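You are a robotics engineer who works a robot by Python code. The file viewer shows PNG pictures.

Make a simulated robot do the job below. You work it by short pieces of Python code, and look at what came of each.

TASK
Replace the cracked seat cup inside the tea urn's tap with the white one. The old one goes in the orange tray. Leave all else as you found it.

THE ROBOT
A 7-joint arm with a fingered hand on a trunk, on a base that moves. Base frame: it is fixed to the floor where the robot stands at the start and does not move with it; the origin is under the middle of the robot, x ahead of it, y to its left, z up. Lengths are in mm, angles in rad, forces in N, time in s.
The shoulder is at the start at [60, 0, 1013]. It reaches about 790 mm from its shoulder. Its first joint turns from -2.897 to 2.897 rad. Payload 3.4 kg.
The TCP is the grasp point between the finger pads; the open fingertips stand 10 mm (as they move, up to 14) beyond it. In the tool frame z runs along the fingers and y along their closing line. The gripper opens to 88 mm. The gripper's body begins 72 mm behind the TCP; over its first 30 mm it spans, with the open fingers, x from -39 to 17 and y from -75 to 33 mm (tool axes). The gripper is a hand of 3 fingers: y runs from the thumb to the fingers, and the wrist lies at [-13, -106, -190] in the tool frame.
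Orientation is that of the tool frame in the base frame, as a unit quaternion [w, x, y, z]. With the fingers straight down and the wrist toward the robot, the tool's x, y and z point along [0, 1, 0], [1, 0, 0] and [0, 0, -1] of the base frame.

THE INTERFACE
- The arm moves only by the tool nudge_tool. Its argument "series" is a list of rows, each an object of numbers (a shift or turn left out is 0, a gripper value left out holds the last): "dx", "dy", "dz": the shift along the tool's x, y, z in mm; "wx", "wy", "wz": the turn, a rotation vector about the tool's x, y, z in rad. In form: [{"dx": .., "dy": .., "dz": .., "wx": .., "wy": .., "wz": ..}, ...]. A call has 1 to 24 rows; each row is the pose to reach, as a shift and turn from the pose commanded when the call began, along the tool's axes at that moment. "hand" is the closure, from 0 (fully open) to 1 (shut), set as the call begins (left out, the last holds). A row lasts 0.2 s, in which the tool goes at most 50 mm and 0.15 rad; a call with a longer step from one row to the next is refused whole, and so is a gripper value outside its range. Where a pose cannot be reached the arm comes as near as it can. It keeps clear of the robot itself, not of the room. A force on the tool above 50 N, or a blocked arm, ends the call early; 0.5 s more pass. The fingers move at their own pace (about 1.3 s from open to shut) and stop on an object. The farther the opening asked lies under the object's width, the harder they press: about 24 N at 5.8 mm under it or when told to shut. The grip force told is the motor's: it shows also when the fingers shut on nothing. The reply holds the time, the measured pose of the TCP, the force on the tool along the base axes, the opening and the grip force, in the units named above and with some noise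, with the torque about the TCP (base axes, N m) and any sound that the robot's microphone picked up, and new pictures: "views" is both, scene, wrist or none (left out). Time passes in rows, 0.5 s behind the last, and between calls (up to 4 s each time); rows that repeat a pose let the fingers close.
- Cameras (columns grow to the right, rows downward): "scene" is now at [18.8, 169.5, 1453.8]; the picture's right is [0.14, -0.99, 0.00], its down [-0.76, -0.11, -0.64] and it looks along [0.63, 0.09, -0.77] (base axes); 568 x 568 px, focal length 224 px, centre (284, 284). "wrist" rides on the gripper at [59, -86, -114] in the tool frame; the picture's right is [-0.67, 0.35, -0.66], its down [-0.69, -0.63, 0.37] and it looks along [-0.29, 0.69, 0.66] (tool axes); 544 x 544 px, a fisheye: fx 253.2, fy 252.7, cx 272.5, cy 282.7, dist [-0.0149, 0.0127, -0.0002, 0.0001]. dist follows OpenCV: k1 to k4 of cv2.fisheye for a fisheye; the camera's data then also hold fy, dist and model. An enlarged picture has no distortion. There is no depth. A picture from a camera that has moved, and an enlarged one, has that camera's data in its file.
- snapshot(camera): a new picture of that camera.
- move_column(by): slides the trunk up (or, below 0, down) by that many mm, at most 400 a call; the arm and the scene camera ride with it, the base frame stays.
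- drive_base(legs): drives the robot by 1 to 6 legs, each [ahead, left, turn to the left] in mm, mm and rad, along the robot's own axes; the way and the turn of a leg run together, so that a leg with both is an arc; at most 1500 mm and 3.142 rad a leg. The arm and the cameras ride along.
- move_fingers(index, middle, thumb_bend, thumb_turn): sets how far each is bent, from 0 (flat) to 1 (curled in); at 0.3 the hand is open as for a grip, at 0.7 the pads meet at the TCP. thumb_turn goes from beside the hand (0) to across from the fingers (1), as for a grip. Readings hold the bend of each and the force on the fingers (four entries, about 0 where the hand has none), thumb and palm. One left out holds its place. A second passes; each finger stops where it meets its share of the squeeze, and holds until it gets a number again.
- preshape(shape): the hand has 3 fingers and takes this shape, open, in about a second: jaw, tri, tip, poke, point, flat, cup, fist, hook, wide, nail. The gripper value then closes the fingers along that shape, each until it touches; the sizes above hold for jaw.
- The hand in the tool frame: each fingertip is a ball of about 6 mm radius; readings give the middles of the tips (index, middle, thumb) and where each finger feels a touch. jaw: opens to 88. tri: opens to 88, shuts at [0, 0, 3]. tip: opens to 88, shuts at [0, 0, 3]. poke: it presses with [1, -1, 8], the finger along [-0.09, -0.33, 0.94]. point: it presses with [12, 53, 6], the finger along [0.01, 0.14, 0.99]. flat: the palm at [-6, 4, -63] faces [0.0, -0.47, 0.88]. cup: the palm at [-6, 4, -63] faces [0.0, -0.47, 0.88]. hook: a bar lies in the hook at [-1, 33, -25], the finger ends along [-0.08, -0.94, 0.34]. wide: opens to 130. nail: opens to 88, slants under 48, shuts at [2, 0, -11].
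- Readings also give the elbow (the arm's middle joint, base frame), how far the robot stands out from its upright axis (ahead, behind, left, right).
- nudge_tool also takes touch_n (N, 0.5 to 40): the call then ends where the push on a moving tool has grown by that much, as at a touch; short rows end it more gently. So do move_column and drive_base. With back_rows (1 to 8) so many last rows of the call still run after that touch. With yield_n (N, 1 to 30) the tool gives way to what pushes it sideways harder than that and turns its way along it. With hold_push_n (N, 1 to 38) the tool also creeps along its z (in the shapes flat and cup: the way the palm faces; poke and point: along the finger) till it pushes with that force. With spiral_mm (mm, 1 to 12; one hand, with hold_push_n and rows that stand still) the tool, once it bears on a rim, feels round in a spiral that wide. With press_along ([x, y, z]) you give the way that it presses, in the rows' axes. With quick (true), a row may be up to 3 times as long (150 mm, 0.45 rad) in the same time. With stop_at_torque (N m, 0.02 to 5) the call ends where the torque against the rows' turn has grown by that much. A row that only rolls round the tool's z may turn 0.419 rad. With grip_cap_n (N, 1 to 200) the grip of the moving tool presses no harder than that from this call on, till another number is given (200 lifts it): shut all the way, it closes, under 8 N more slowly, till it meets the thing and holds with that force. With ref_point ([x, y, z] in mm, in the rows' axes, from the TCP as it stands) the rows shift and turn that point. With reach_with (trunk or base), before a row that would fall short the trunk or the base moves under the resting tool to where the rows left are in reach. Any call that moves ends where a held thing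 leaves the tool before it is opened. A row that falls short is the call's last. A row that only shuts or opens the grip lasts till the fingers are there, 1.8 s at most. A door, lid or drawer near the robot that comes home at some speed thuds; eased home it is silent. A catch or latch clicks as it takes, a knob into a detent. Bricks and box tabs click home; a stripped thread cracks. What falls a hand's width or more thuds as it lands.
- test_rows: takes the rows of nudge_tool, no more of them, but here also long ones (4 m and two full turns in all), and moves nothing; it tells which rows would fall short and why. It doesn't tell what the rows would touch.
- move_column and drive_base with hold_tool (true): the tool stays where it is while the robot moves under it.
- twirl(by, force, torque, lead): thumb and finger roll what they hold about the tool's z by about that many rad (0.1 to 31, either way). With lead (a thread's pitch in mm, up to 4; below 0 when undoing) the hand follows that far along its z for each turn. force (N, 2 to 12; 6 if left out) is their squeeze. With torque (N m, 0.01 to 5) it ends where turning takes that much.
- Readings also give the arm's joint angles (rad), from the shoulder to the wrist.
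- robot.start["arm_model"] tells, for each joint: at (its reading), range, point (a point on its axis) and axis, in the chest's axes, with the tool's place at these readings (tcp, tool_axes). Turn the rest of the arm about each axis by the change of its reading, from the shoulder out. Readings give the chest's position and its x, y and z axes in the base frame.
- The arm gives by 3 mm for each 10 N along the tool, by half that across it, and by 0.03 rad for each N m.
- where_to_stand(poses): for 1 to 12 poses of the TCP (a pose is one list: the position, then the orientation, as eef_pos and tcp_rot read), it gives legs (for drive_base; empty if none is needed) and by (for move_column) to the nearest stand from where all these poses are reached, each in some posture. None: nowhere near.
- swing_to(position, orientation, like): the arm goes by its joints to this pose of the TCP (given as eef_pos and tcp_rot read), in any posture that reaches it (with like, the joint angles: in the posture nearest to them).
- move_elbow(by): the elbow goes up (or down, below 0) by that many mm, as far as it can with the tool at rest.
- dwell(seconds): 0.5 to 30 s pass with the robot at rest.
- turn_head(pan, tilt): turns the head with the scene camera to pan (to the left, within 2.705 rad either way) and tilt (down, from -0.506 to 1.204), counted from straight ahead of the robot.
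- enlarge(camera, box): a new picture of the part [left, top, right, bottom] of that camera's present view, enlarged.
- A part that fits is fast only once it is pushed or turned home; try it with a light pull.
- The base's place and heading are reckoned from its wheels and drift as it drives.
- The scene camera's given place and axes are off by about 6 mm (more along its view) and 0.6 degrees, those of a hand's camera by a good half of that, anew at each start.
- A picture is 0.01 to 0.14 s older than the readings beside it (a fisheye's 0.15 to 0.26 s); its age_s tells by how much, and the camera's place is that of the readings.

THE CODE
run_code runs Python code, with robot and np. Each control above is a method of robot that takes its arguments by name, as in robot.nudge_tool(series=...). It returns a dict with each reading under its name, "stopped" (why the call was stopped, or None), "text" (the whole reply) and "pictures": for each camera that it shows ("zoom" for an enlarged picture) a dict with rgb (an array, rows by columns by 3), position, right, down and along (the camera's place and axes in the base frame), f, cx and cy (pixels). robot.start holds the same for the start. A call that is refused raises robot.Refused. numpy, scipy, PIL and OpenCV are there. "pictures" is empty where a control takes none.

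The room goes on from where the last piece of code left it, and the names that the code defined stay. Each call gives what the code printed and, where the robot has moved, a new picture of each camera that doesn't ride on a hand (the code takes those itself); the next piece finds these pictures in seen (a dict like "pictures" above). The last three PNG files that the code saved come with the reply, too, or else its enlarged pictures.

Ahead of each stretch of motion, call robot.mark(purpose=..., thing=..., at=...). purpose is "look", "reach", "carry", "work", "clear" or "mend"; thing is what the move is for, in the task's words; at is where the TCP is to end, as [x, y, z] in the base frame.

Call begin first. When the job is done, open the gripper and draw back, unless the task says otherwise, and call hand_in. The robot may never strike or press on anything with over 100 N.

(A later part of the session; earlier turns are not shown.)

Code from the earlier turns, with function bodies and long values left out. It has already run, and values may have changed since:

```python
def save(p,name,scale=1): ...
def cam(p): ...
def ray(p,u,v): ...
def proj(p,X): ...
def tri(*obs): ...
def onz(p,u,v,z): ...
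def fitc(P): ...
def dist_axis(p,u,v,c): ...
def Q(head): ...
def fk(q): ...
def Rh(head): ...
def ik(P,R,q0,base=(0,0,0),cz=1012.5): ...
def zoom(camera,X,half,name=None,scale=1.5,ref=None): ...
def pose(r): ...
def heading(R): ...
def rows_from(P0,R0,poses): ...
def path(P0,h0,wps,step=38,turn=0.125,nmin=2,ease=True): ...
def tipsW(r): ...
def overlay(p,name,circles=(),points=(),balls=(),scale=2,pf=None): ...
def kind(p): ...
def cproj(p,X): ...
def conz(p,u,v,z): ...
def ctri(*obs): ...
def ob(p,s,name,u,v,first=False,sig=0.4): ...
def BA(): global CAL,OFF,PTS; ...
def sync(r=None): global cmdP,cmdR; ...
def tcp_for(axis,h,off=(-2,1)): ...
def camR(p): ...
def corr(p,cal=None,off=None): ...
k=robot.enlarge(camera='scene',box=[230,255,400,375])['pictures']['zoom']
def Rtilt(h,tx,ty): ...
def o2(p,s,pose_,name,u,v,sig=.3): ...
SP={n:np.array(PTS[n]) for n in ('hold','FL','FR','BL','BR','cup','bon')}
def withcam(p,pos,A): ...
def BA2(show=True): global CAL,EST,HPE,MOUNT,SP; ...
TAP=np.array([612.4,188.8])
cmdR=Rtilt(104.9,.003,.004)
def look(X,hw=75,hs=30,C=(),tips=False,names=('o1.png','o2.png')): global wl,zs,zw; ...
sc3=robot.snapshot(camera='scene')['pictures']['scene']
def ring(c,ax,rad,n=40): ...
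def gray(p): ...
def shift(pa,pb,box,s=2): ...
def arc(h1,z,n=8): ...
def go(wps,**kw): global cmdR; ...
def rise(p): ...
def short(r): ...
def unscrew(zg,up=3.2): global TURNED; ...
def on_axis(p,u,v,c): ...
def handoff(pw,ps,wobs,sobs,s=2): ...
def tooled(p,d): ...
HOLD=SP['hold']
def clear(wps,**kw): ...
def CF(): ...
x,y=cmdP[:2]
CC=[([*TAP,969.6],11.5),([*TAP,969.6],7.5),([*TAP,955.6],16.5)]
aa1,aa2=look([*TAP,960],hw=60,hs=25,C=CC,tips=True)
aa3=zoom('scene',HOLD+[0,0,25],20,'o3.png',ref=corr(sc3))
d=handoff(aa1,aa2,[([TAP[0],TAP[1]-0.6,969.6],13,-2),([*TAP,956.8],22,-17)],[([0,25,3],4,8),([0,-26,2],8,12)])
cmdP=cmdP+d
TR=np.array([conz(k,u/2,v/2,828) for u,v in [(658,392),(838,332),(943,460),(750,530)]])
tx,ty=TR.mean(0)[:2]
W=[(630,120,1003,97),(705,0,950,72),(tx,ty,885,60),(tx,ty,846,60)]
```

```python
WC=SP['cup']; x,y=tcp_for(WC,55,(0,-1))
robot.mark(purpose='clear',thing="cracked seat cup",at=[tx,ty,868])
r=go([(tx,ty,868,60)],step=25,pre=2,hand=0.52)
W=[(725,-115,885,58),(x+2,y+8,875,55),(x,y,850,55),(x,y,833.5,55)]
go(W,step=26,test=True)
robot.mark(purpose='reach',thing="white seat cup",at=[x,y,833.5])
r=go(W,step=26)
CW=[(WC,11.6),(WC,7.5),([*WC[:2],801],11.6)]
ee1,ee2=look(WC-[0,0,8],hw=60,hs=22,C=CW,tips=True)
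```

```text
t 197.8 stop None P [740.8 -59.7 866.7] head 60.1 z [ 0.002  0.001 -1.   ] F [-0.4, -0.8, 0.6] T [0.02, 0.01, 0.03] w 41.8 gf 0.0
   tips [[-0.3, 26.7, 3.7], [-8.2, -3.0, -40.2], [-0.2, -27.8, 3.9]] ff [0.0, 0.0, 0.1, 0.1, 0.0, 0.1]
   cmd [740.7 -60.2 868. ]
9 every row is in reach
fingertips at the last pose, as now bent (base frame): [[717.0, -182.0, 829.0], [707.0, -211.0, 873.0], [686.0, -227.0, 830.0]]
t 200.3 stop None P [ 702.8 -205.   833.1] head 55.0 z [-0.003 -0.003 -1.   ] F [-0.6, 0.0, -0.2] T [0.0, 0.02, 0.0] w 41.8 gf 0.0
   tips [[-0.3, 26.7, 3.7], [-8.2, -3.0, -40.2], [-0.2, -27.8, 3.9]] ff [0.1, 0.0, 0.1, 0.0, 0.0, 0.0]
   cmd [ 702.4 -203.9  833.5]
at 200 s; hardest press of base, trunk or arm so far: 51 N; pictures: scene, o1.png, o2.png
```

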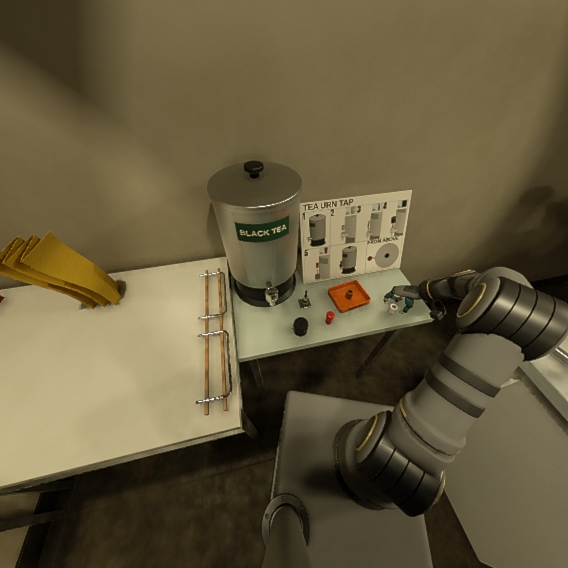

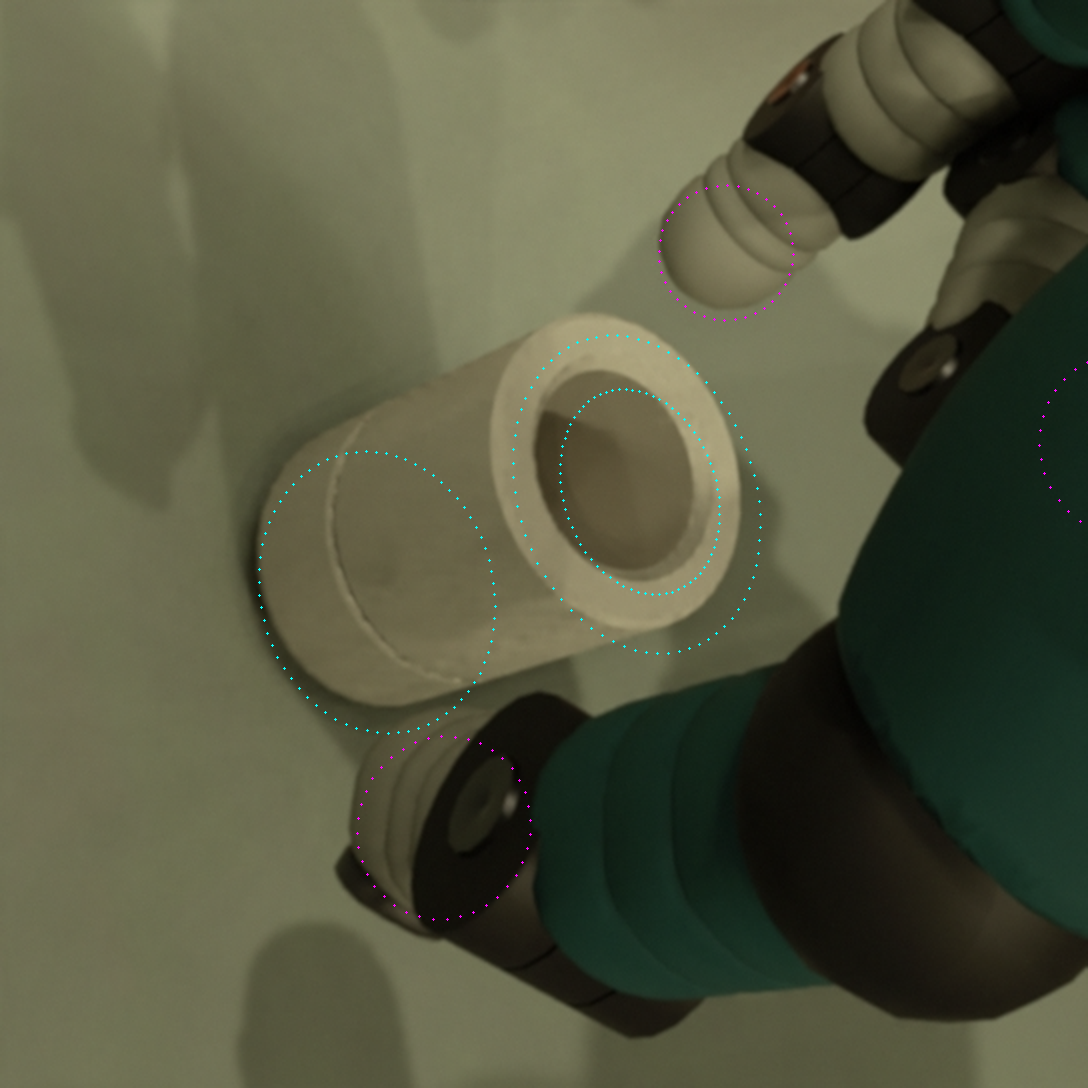

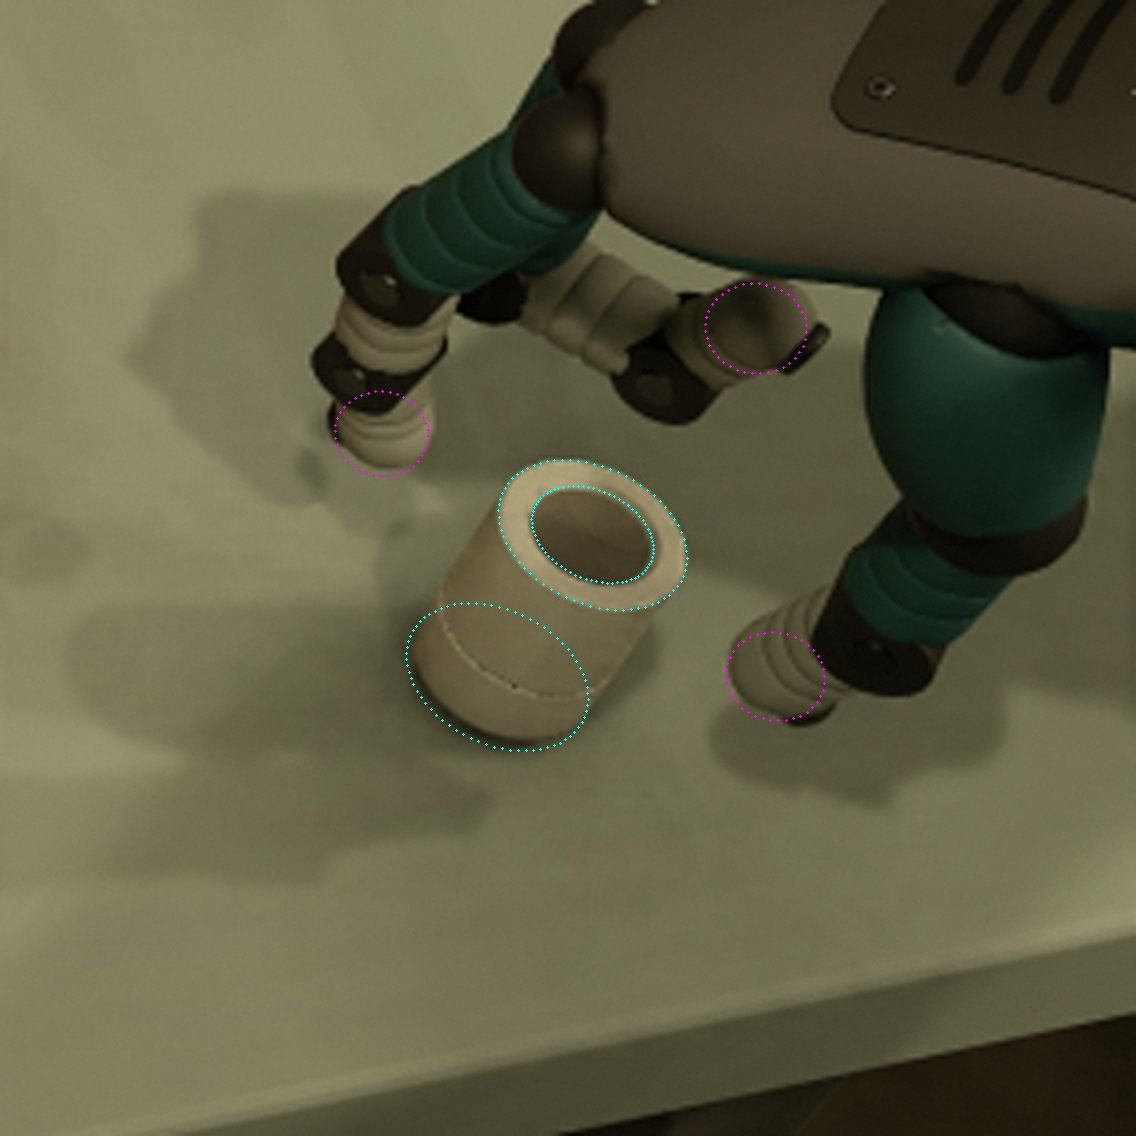

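```python
d=handoff(ee1,ee2,[(WC,-22,-24)],[([0,26.7,3],4,-4),([0,-27.8,3],3,-3)])
cmdP=cmdP+d
x,y=tcp_for(WC,55,(0,-0.5))
r=go([(x,y,832.8,55)],nmin=1,ease=False,hold=5,hand=1.0,grip_cap_n=9)
ff1,ff2=look(WC-[0,0,8],hw=60,hs=22,C=CW)
```

```text
true-cmd [ 1.9  -1.25 -1.17] res [ 0.78  0.07  0.09 -0.21  0.1  -0.47]
t 202.1 stop None P [ 700.6 -202.5  834.9] head 55.0 z [-0.003 -0.003 -1.   ] F [-0.5, 0.1, -0.8] T [-0.01, 0.02, -0.02] w 14.4 gf 9.1
   tips [[0.0, 12.4, 4.4], [-8.1, -2.5, -45.2], [-0.1, -18.7, 3.0]] ff [10.0, 0.0, 0.0, 0.1, 10.0, 0.0]
    ['mean force: [0.01, -0.03, 0.15]', 'touch: [[0.0, 9.2, 3.7], -, [-1.2, -13.6, 2.2]]']
   cmd [ 702.1 -204.3  832.8]
at 202 s; hardest press of base, trunk or arm so far: 51 N; pictures: scene, o1.png, o2.png
```

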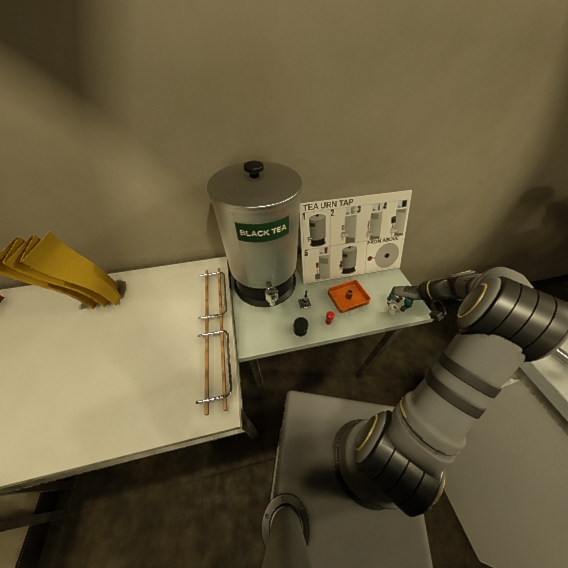

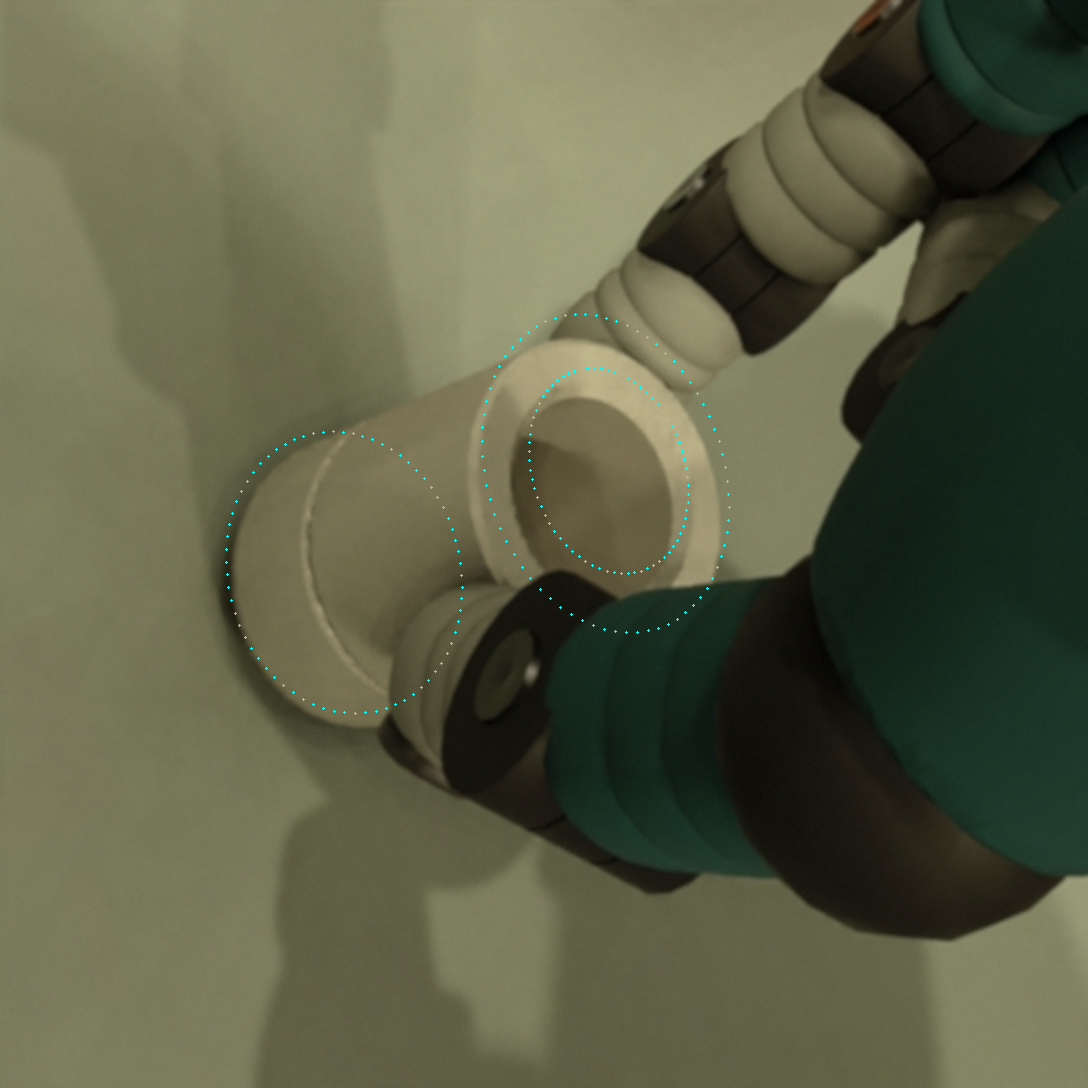

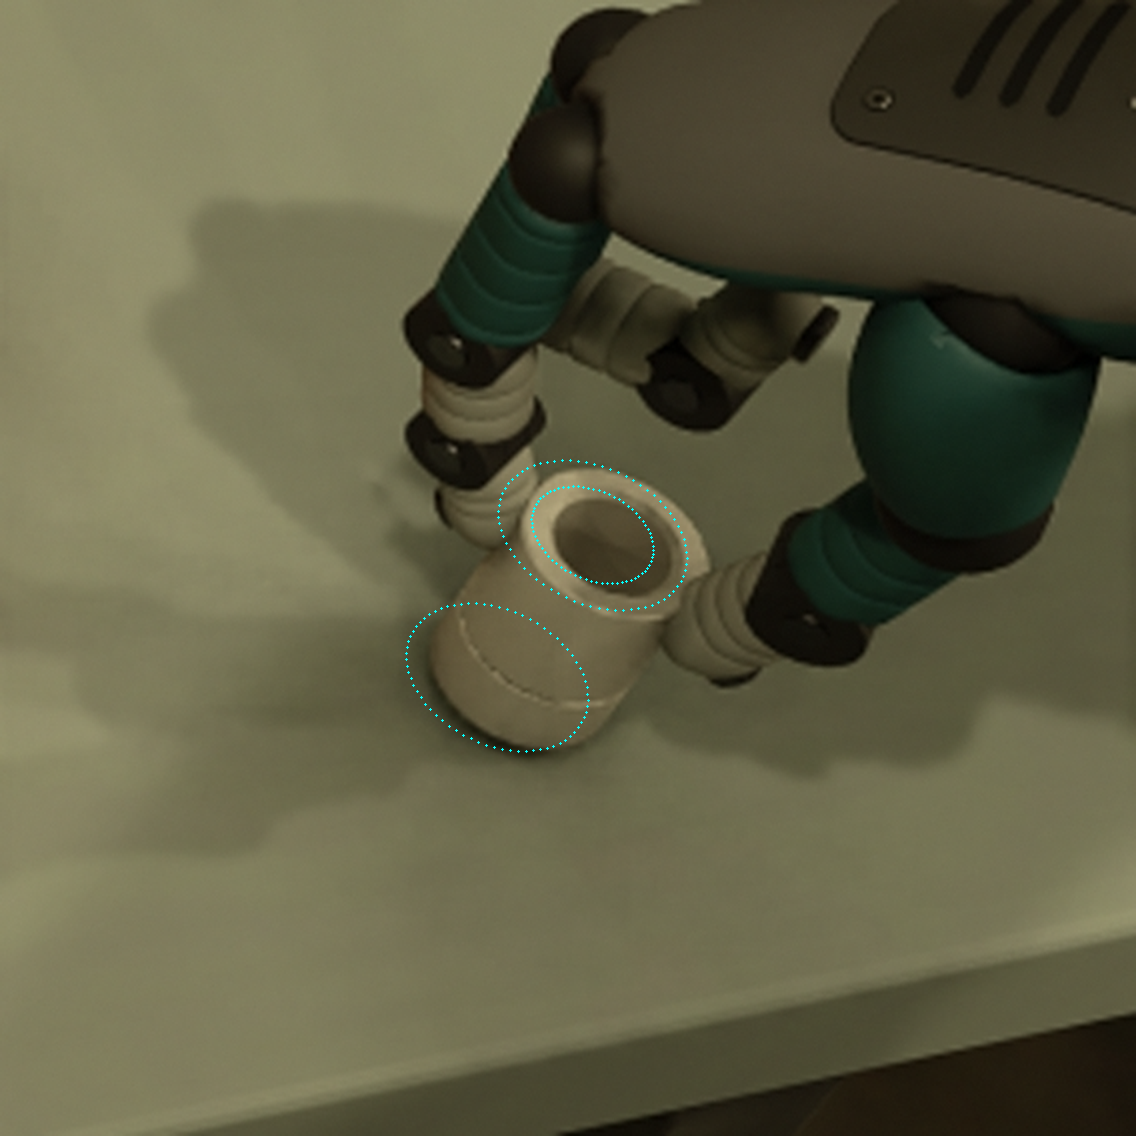

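```python
CUPT=np.array([-0.3,-2.6,-1.5]); CUPB=np.array([-0.3,-2.6,32.])
x,y=tcp_for(TAP,105,CUPB[:2]); x0,y0=cmdP[:2]
W=[(x0,y0,862,55),(680,-140,930,64),(635,20,1000,86),(613,150,1017,102),(x,y,1012,105),(x,y,996,105)]
clear(W,step=34); go(W,step=34,test=True)
robot.mark(purpose='carry',thing="white seat cup",at=[x,y,968])
r=go(W,step=34)
RIM=np.array([*TAP,956.8])
def CP(): return [(cmdP+cmdR@CUPT,11.6),(cmdP+cmdR@(CUPB-[0,0,11]),11.6),(cmdP+cmdR@(CUPB-[0,0,1.5]),11.6),(RIM,16.8),(RIM,13)]
gg1,gg2=look([*TAP,972],hw=50,hs=22,C=CP())
```

```text
rows 17 urn clearance {'flange': 20.2, 'body': 15.2, 'knuckle': 41.2}
17 every row is in reach
fingertips at the last pose, as now bent (base frame): [[607.0, 204.0, 992.0], [618.0, 191.0, 1041.0], [614.0, 175.0, 993.0]]
t 206.1 stop None P [609.  193.5 995.3] head 104.7 z [ 0.001 -0.006 -1.   ] F [0.6, -1.0, -0.4] T [0.02, 0.01, 0.01] w 14.5 gf 9.4
   tips [[0.0, 12.4, 4.4], [-8.9, -2.5, -47.9], [0.2, -17.8, 2.2]] ff [9.7, 0.1, 0.0, 0.1, 9.8, 0.0]
    ['touch: [[-0.6, 8.4, 3.9], -, [-0.2, -13.9, 1.9]]']
   cmd [611.4 191.2 996. ]
at 206 s; hardest press of base, trunk or arm so far: 51 N; pictures: scene, o1.png, o2.png
```

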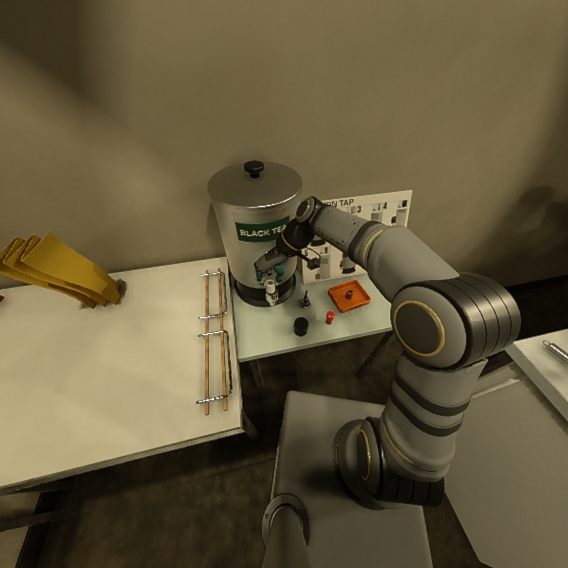

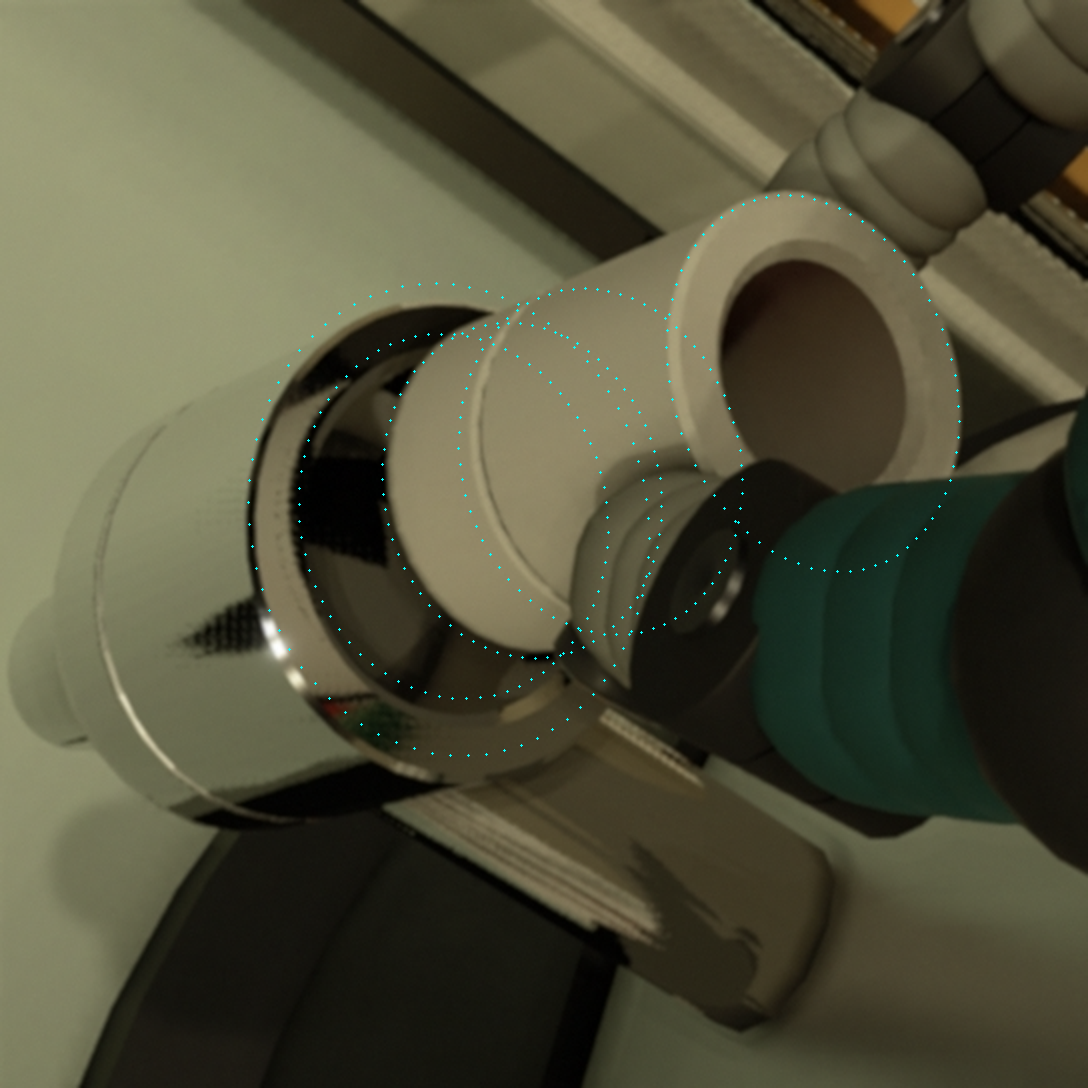

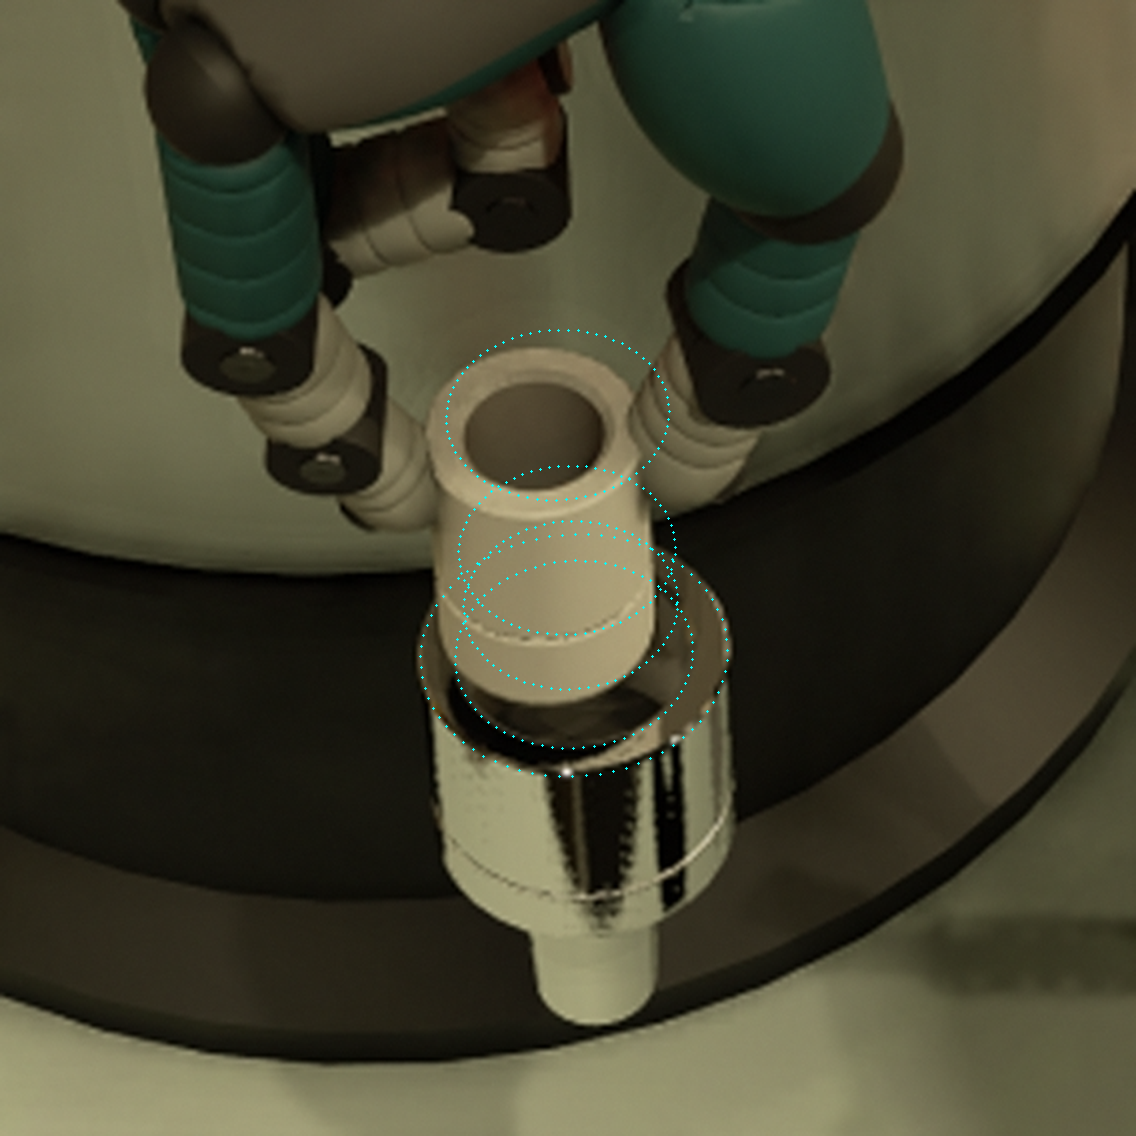

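```python
d=handoff(gg1,gg2,[(RIM,3,23)],[(CUPT,-21,17),(CUPB,-22,13)])
cmdP=cmdP+d
x,y=tcp_for(TAP,105,CUPB[:2])
r=go([(x,y,991,105),(x,y,984,105),(x,y,963,105)],step=2.8,ease=False,touch_n=2.5)
hh1,hh2=look([*TAP,962],hw=55,hs=22,C=[([*TAP,969.6],11.6),(RIM,16.8)])
```

```text
true-cmd [-0.83  2.22 -1.96] res [-0.09  0.02 -0.05 -0.13  0.14  0.19]
t 209.2 stop stopped in row 12: the force on the tool changed by as much as was asked; the commanded pose now lies on the row's line, as far along as the tool got P [610.  189.4 968.7] head 104.7 z [ 0.002 -0.004 -1.   ] F [0.8, 0.8, 0.7] T [0.04, -0.01, 0.01] w 14.2 gf 8.8
   tips [[0.0, 12.4, 4.4], [-8.9, -2.5, -47.9], [0.2, -17.8, 2.2]] ff [10.4, 0.1, 0.0, 0.1, 9.8, 0.1]
    ['touch: [[0.5, 9.5, 4.0], -, [-0.1, -13.5, 1.9]]', "stopped in row 12: the force on the tool changed by as much as was asked; the commanded pose now lies on the row's line, as far along as the tool got"]
   cmd [611.4 191.2 968.7]
at 209 s; hardest press of base, trunk or arm so far: 51 N; pictures: scene, o1.png, o2.png
```

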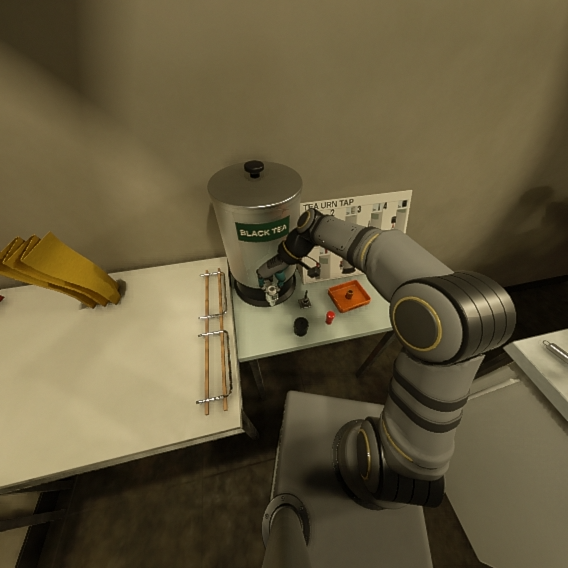

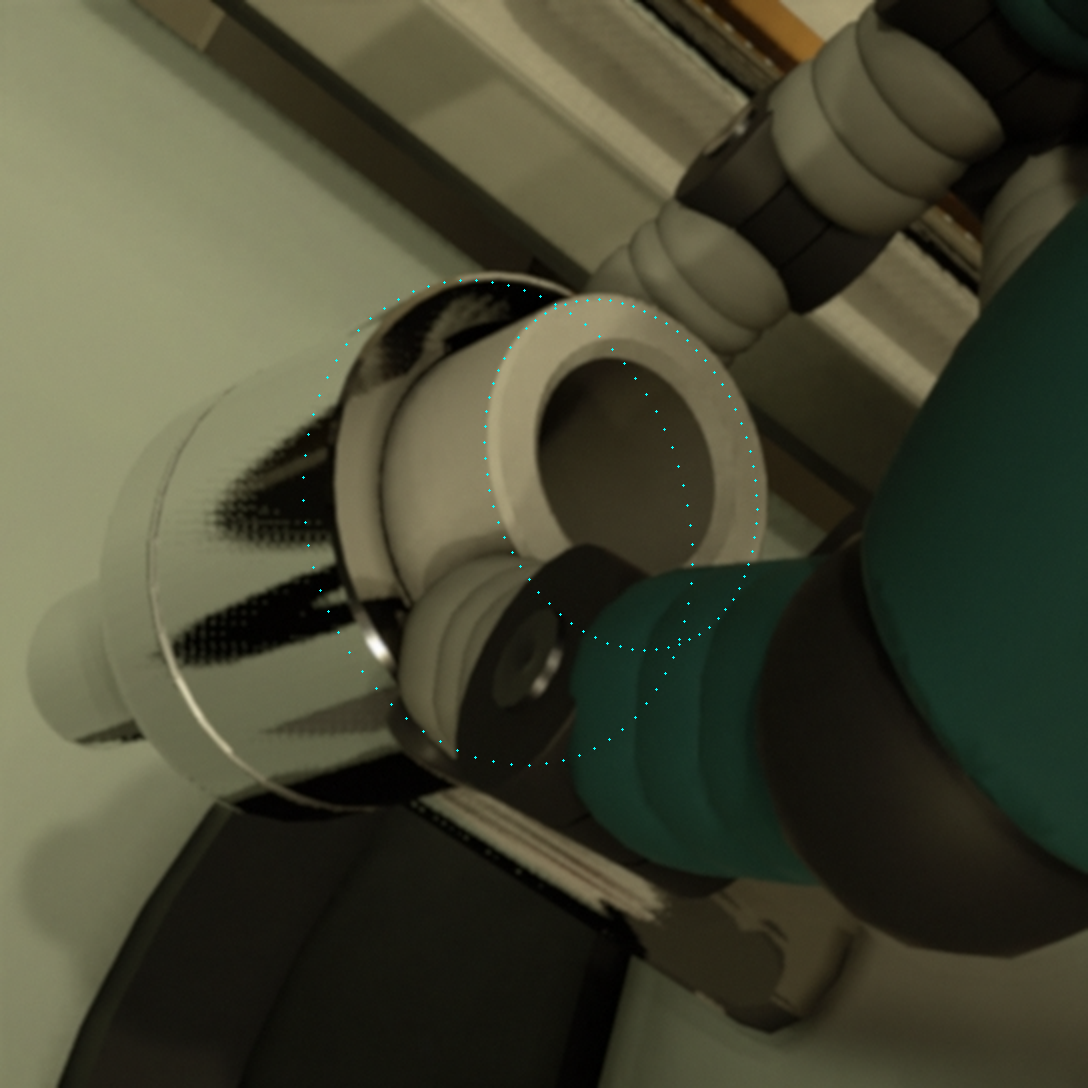

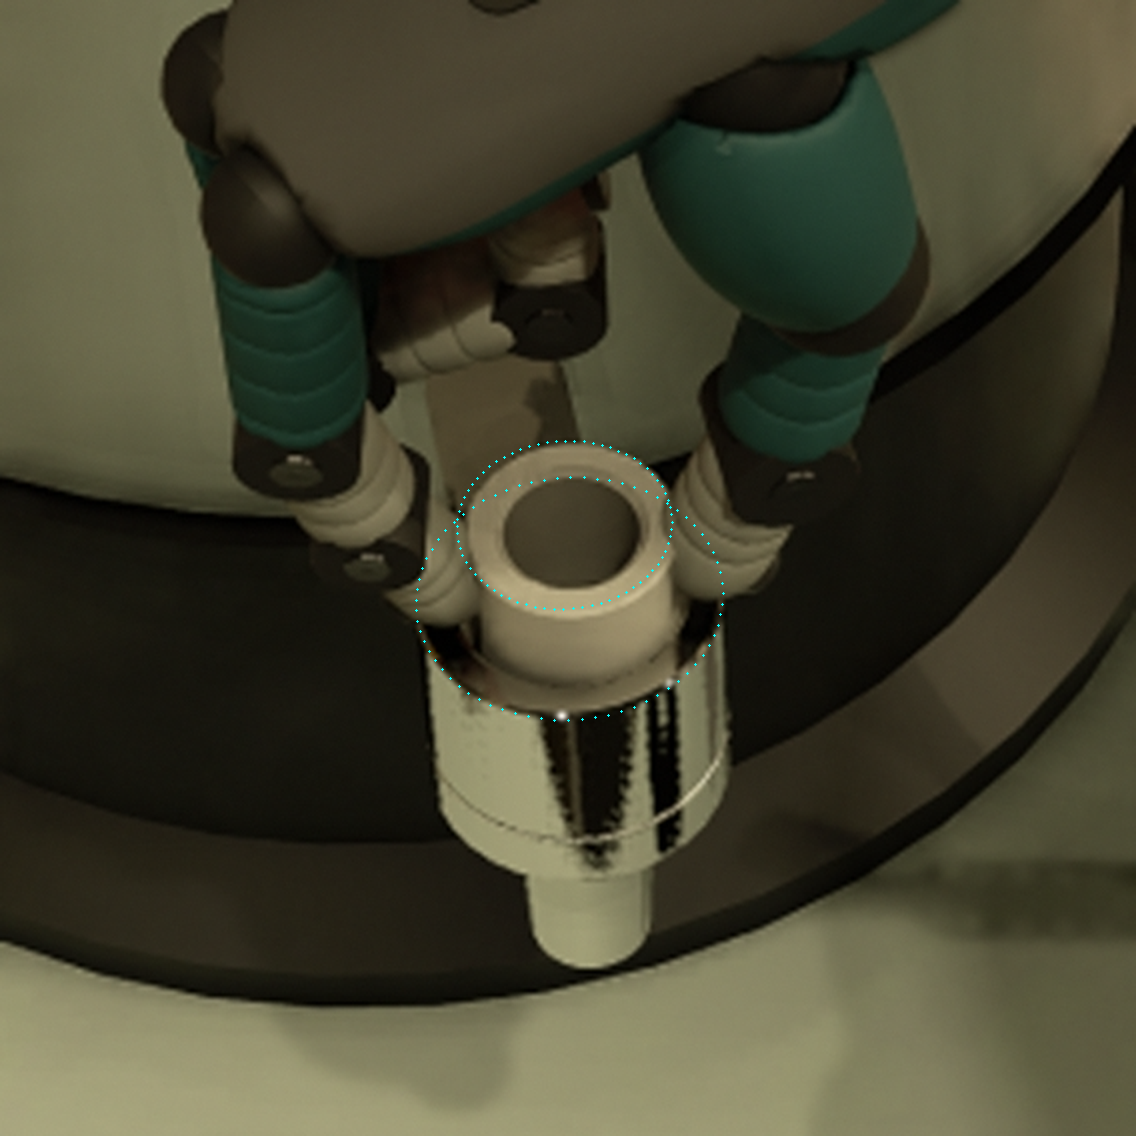

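```python
ST=conz(aa3,445/1.5,307/1.5,871.5); print(ST)
x,y=cmdP[:2]
robot.mark(purpose='clear',thing="white seat cup",at=[x,y,995])
r=go([(x,y,995,105)],step=22,pre=2,hand=0.58)
W=[(625,145,998,98),(672,95,945,80),(*ST[:2],897,75),(*ST[:2],875,75),(*ST[:2],857,75)]
clear(W,step=27)
robot.mark(purpose='reach',thing="tap's stem",at=[*ST[:2],857])
r=go(W,step=27,hand=0.7)
CST=[(ST,3.5),([*ST[:2],840],6.5),(HOLD,11.7)]
ii1,ii2=look(ST-[0,0,25],hw=55,hs=20,C=CST,tips=True)
ii3=zoom('scene',[*TAP,965],14,ref=corr(sc3)); overlay(ii3,'o3.png',circles=[([*TAP,969.6],11.6),([*TAP,969.6],7.5),(RIM,16.8)],pf=cproj)
```

```text
[696.5  90.5 871.5]
t 211.8 stop None P [611.  190.  993.3] head 105.3 z [ 0.001 -0.006 -1.   ] F [-0.6, -0.6, -0.4] T [0.01, 0.02, 0.04] w 37.3 gf 0.1
   tips [[0.3, 25.4, 3.5], [-7.4, -2.7, -39.9], [-1.1, -24.2, 2.8]] ff [0.0, 0.0, 0.1, 0.0, 0.0, 0.0]
   cmd [611.4 191.2 995. ]
rows 11 urn clearance {'flange': 26.7, 'body': 14.6, 'knuckle': 17.1}
t 214.5 stop None P [696.1  89.6 857.4] head 75.3 z [ 0.002 -0.    -1.   ] F [-0.1, 0.1, 0.6] T [-0.05, 0.0, -0.02] w 27.7 gf 0.2
   tips [[0.1, 18.7, 2.4], [-8.1, -3.5, -39.5], [-0.2, -19.9, 1.7]] ff [0.0, 0.0, 0.0, 0.0, 0.0, 0.1]
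   cmd [696.5  90.5 857. ]
at 214 s; hardest press of base, trunk or arm so far: 51 N; pictures: scene, o1.png, o2.png, o3.png
```

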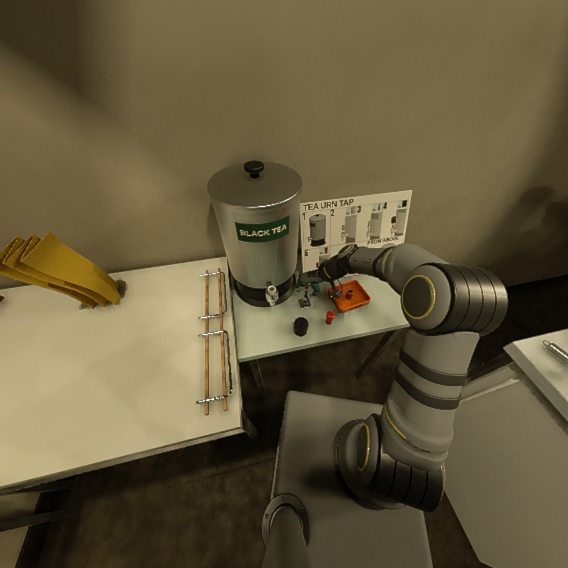

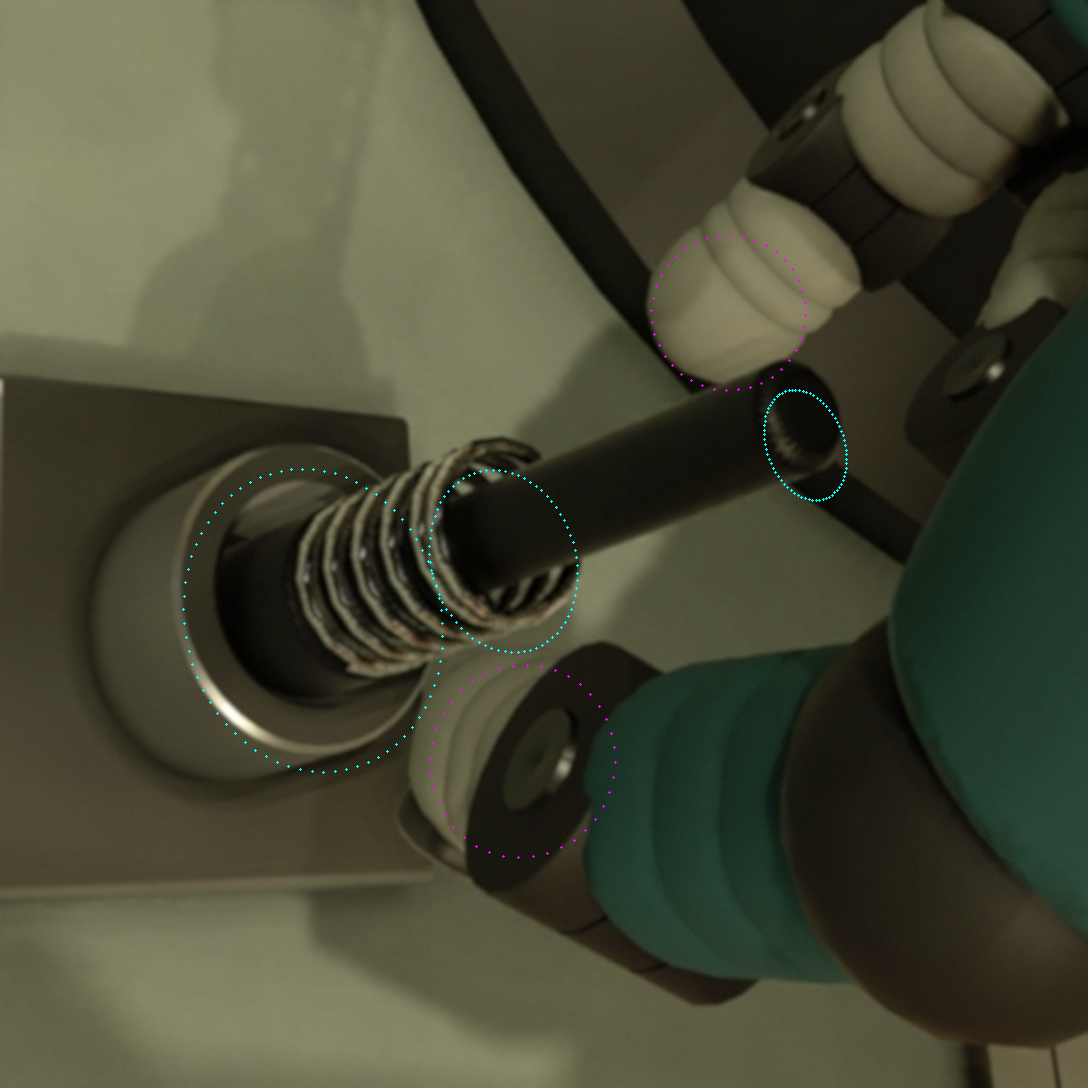

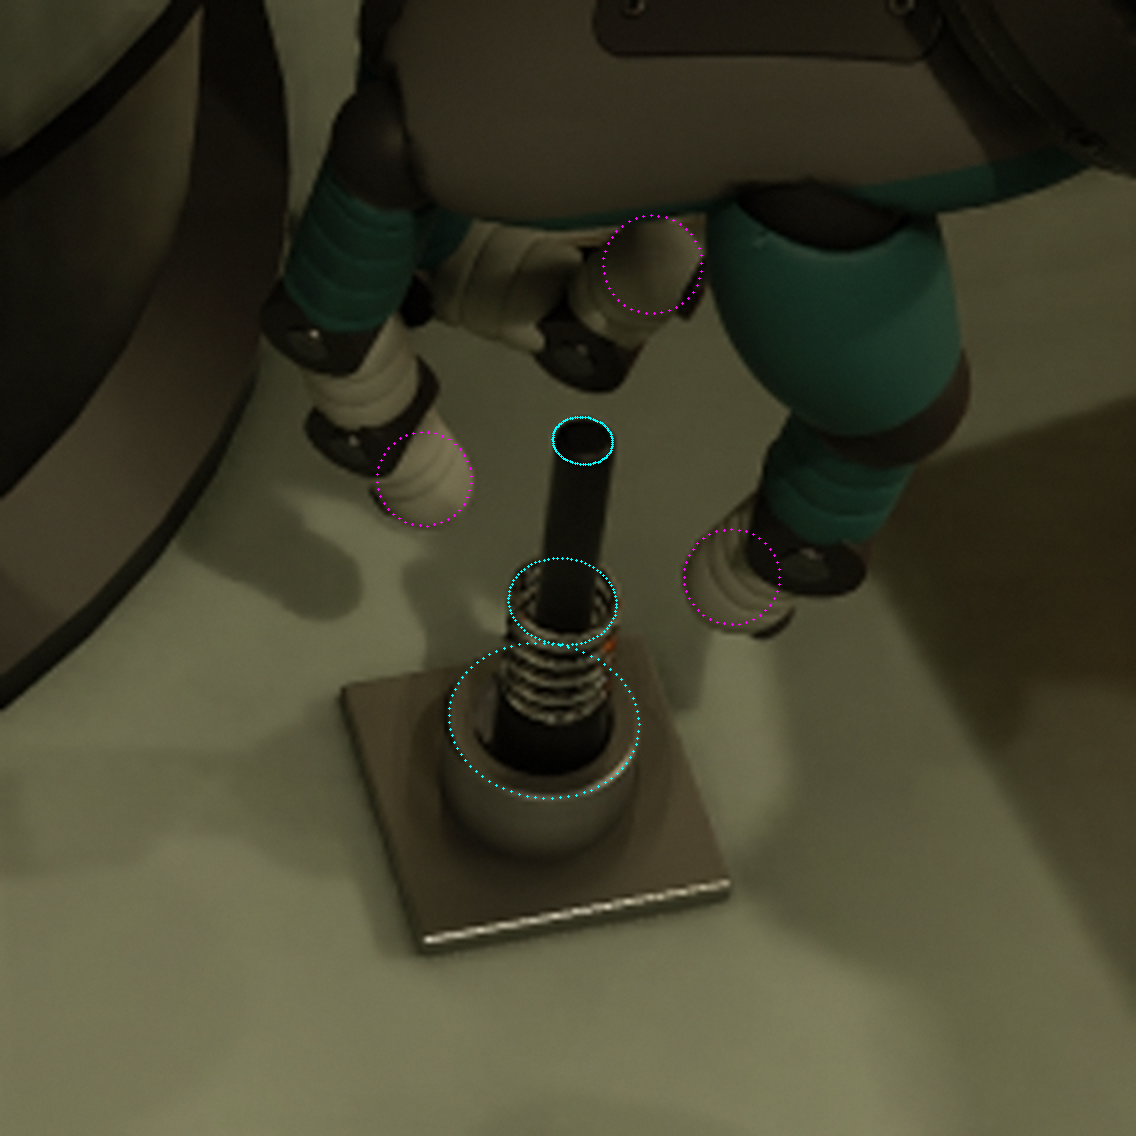

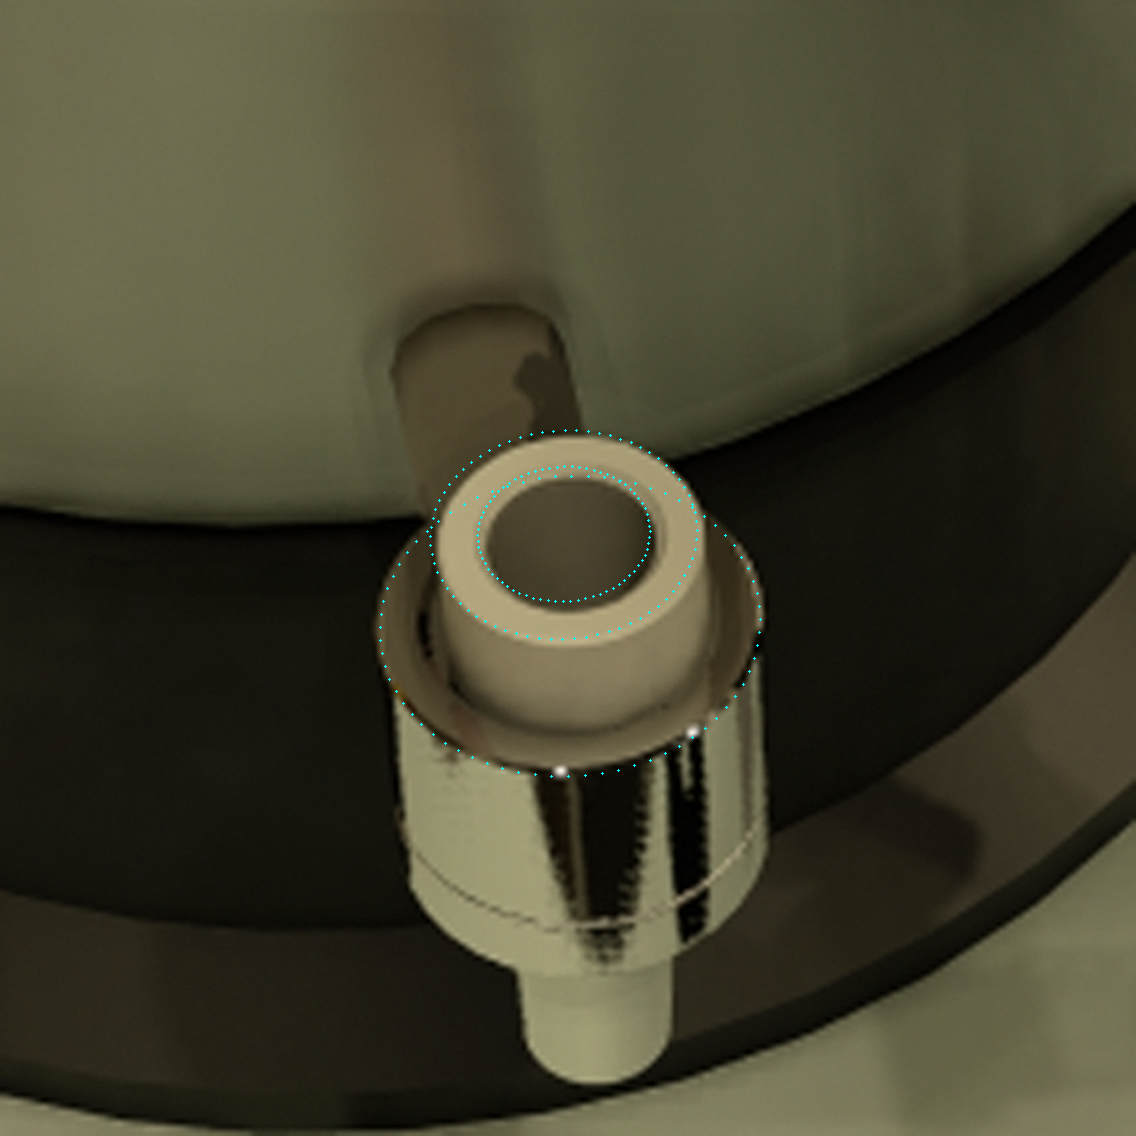

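```python
CUPH=conz(ii3,571/2,540/2,969.6); print(CUPH)
d=handoff(ii1,ii2,[(ST,-7,-27)],[([0,18.7,2.4],0,0),([0,-20,2],1,3)])
cmdP=cmdP+d
x,y=tcp_for(ST,75,(0.2,-0.4))
r=go([(x,y,857,75)],nmin=1,ease=False,hold=5,hand=1.0,grip_cap_n=7)
jj1,jj2=look(ST-[0,0,25],hw=55,hs=20,C=CST)
```

```text
[611.8 188.1 969.6]
true-cmd [ 1.82 -0.16 -2.12] res [ 0.6   0.2   0.21 -0.11 -0.04 -0.51]
t 216.3 stop None P [694.4  89.5 859.2] head 75.3 z [ 0.002 -0.    -1.   ] F [0.1, -0.9, -0.6] T [-0.01, -0.01, 0.01] w 6.7 gf 7.0
   tips [[0.8, 6.5, 2.8], [-7.2, -3.1, -42.7], [-0.2, -7.7, 1.6]] ff [5.9, 0.0, 0.1, 0.1, 5.8, 0.0]
    ['mean force: [-0.09, -0.01, 0.26]', 'touch: [[0.7, 2.4, 3.2], -, [0.8, -4.5, 2.4]]']
   cmd [696.8  90.8 857. ]
at 216 s; hardest press of base, trunk or arm so far: 51 N; pictures: scene, o1.png, o2.png
```

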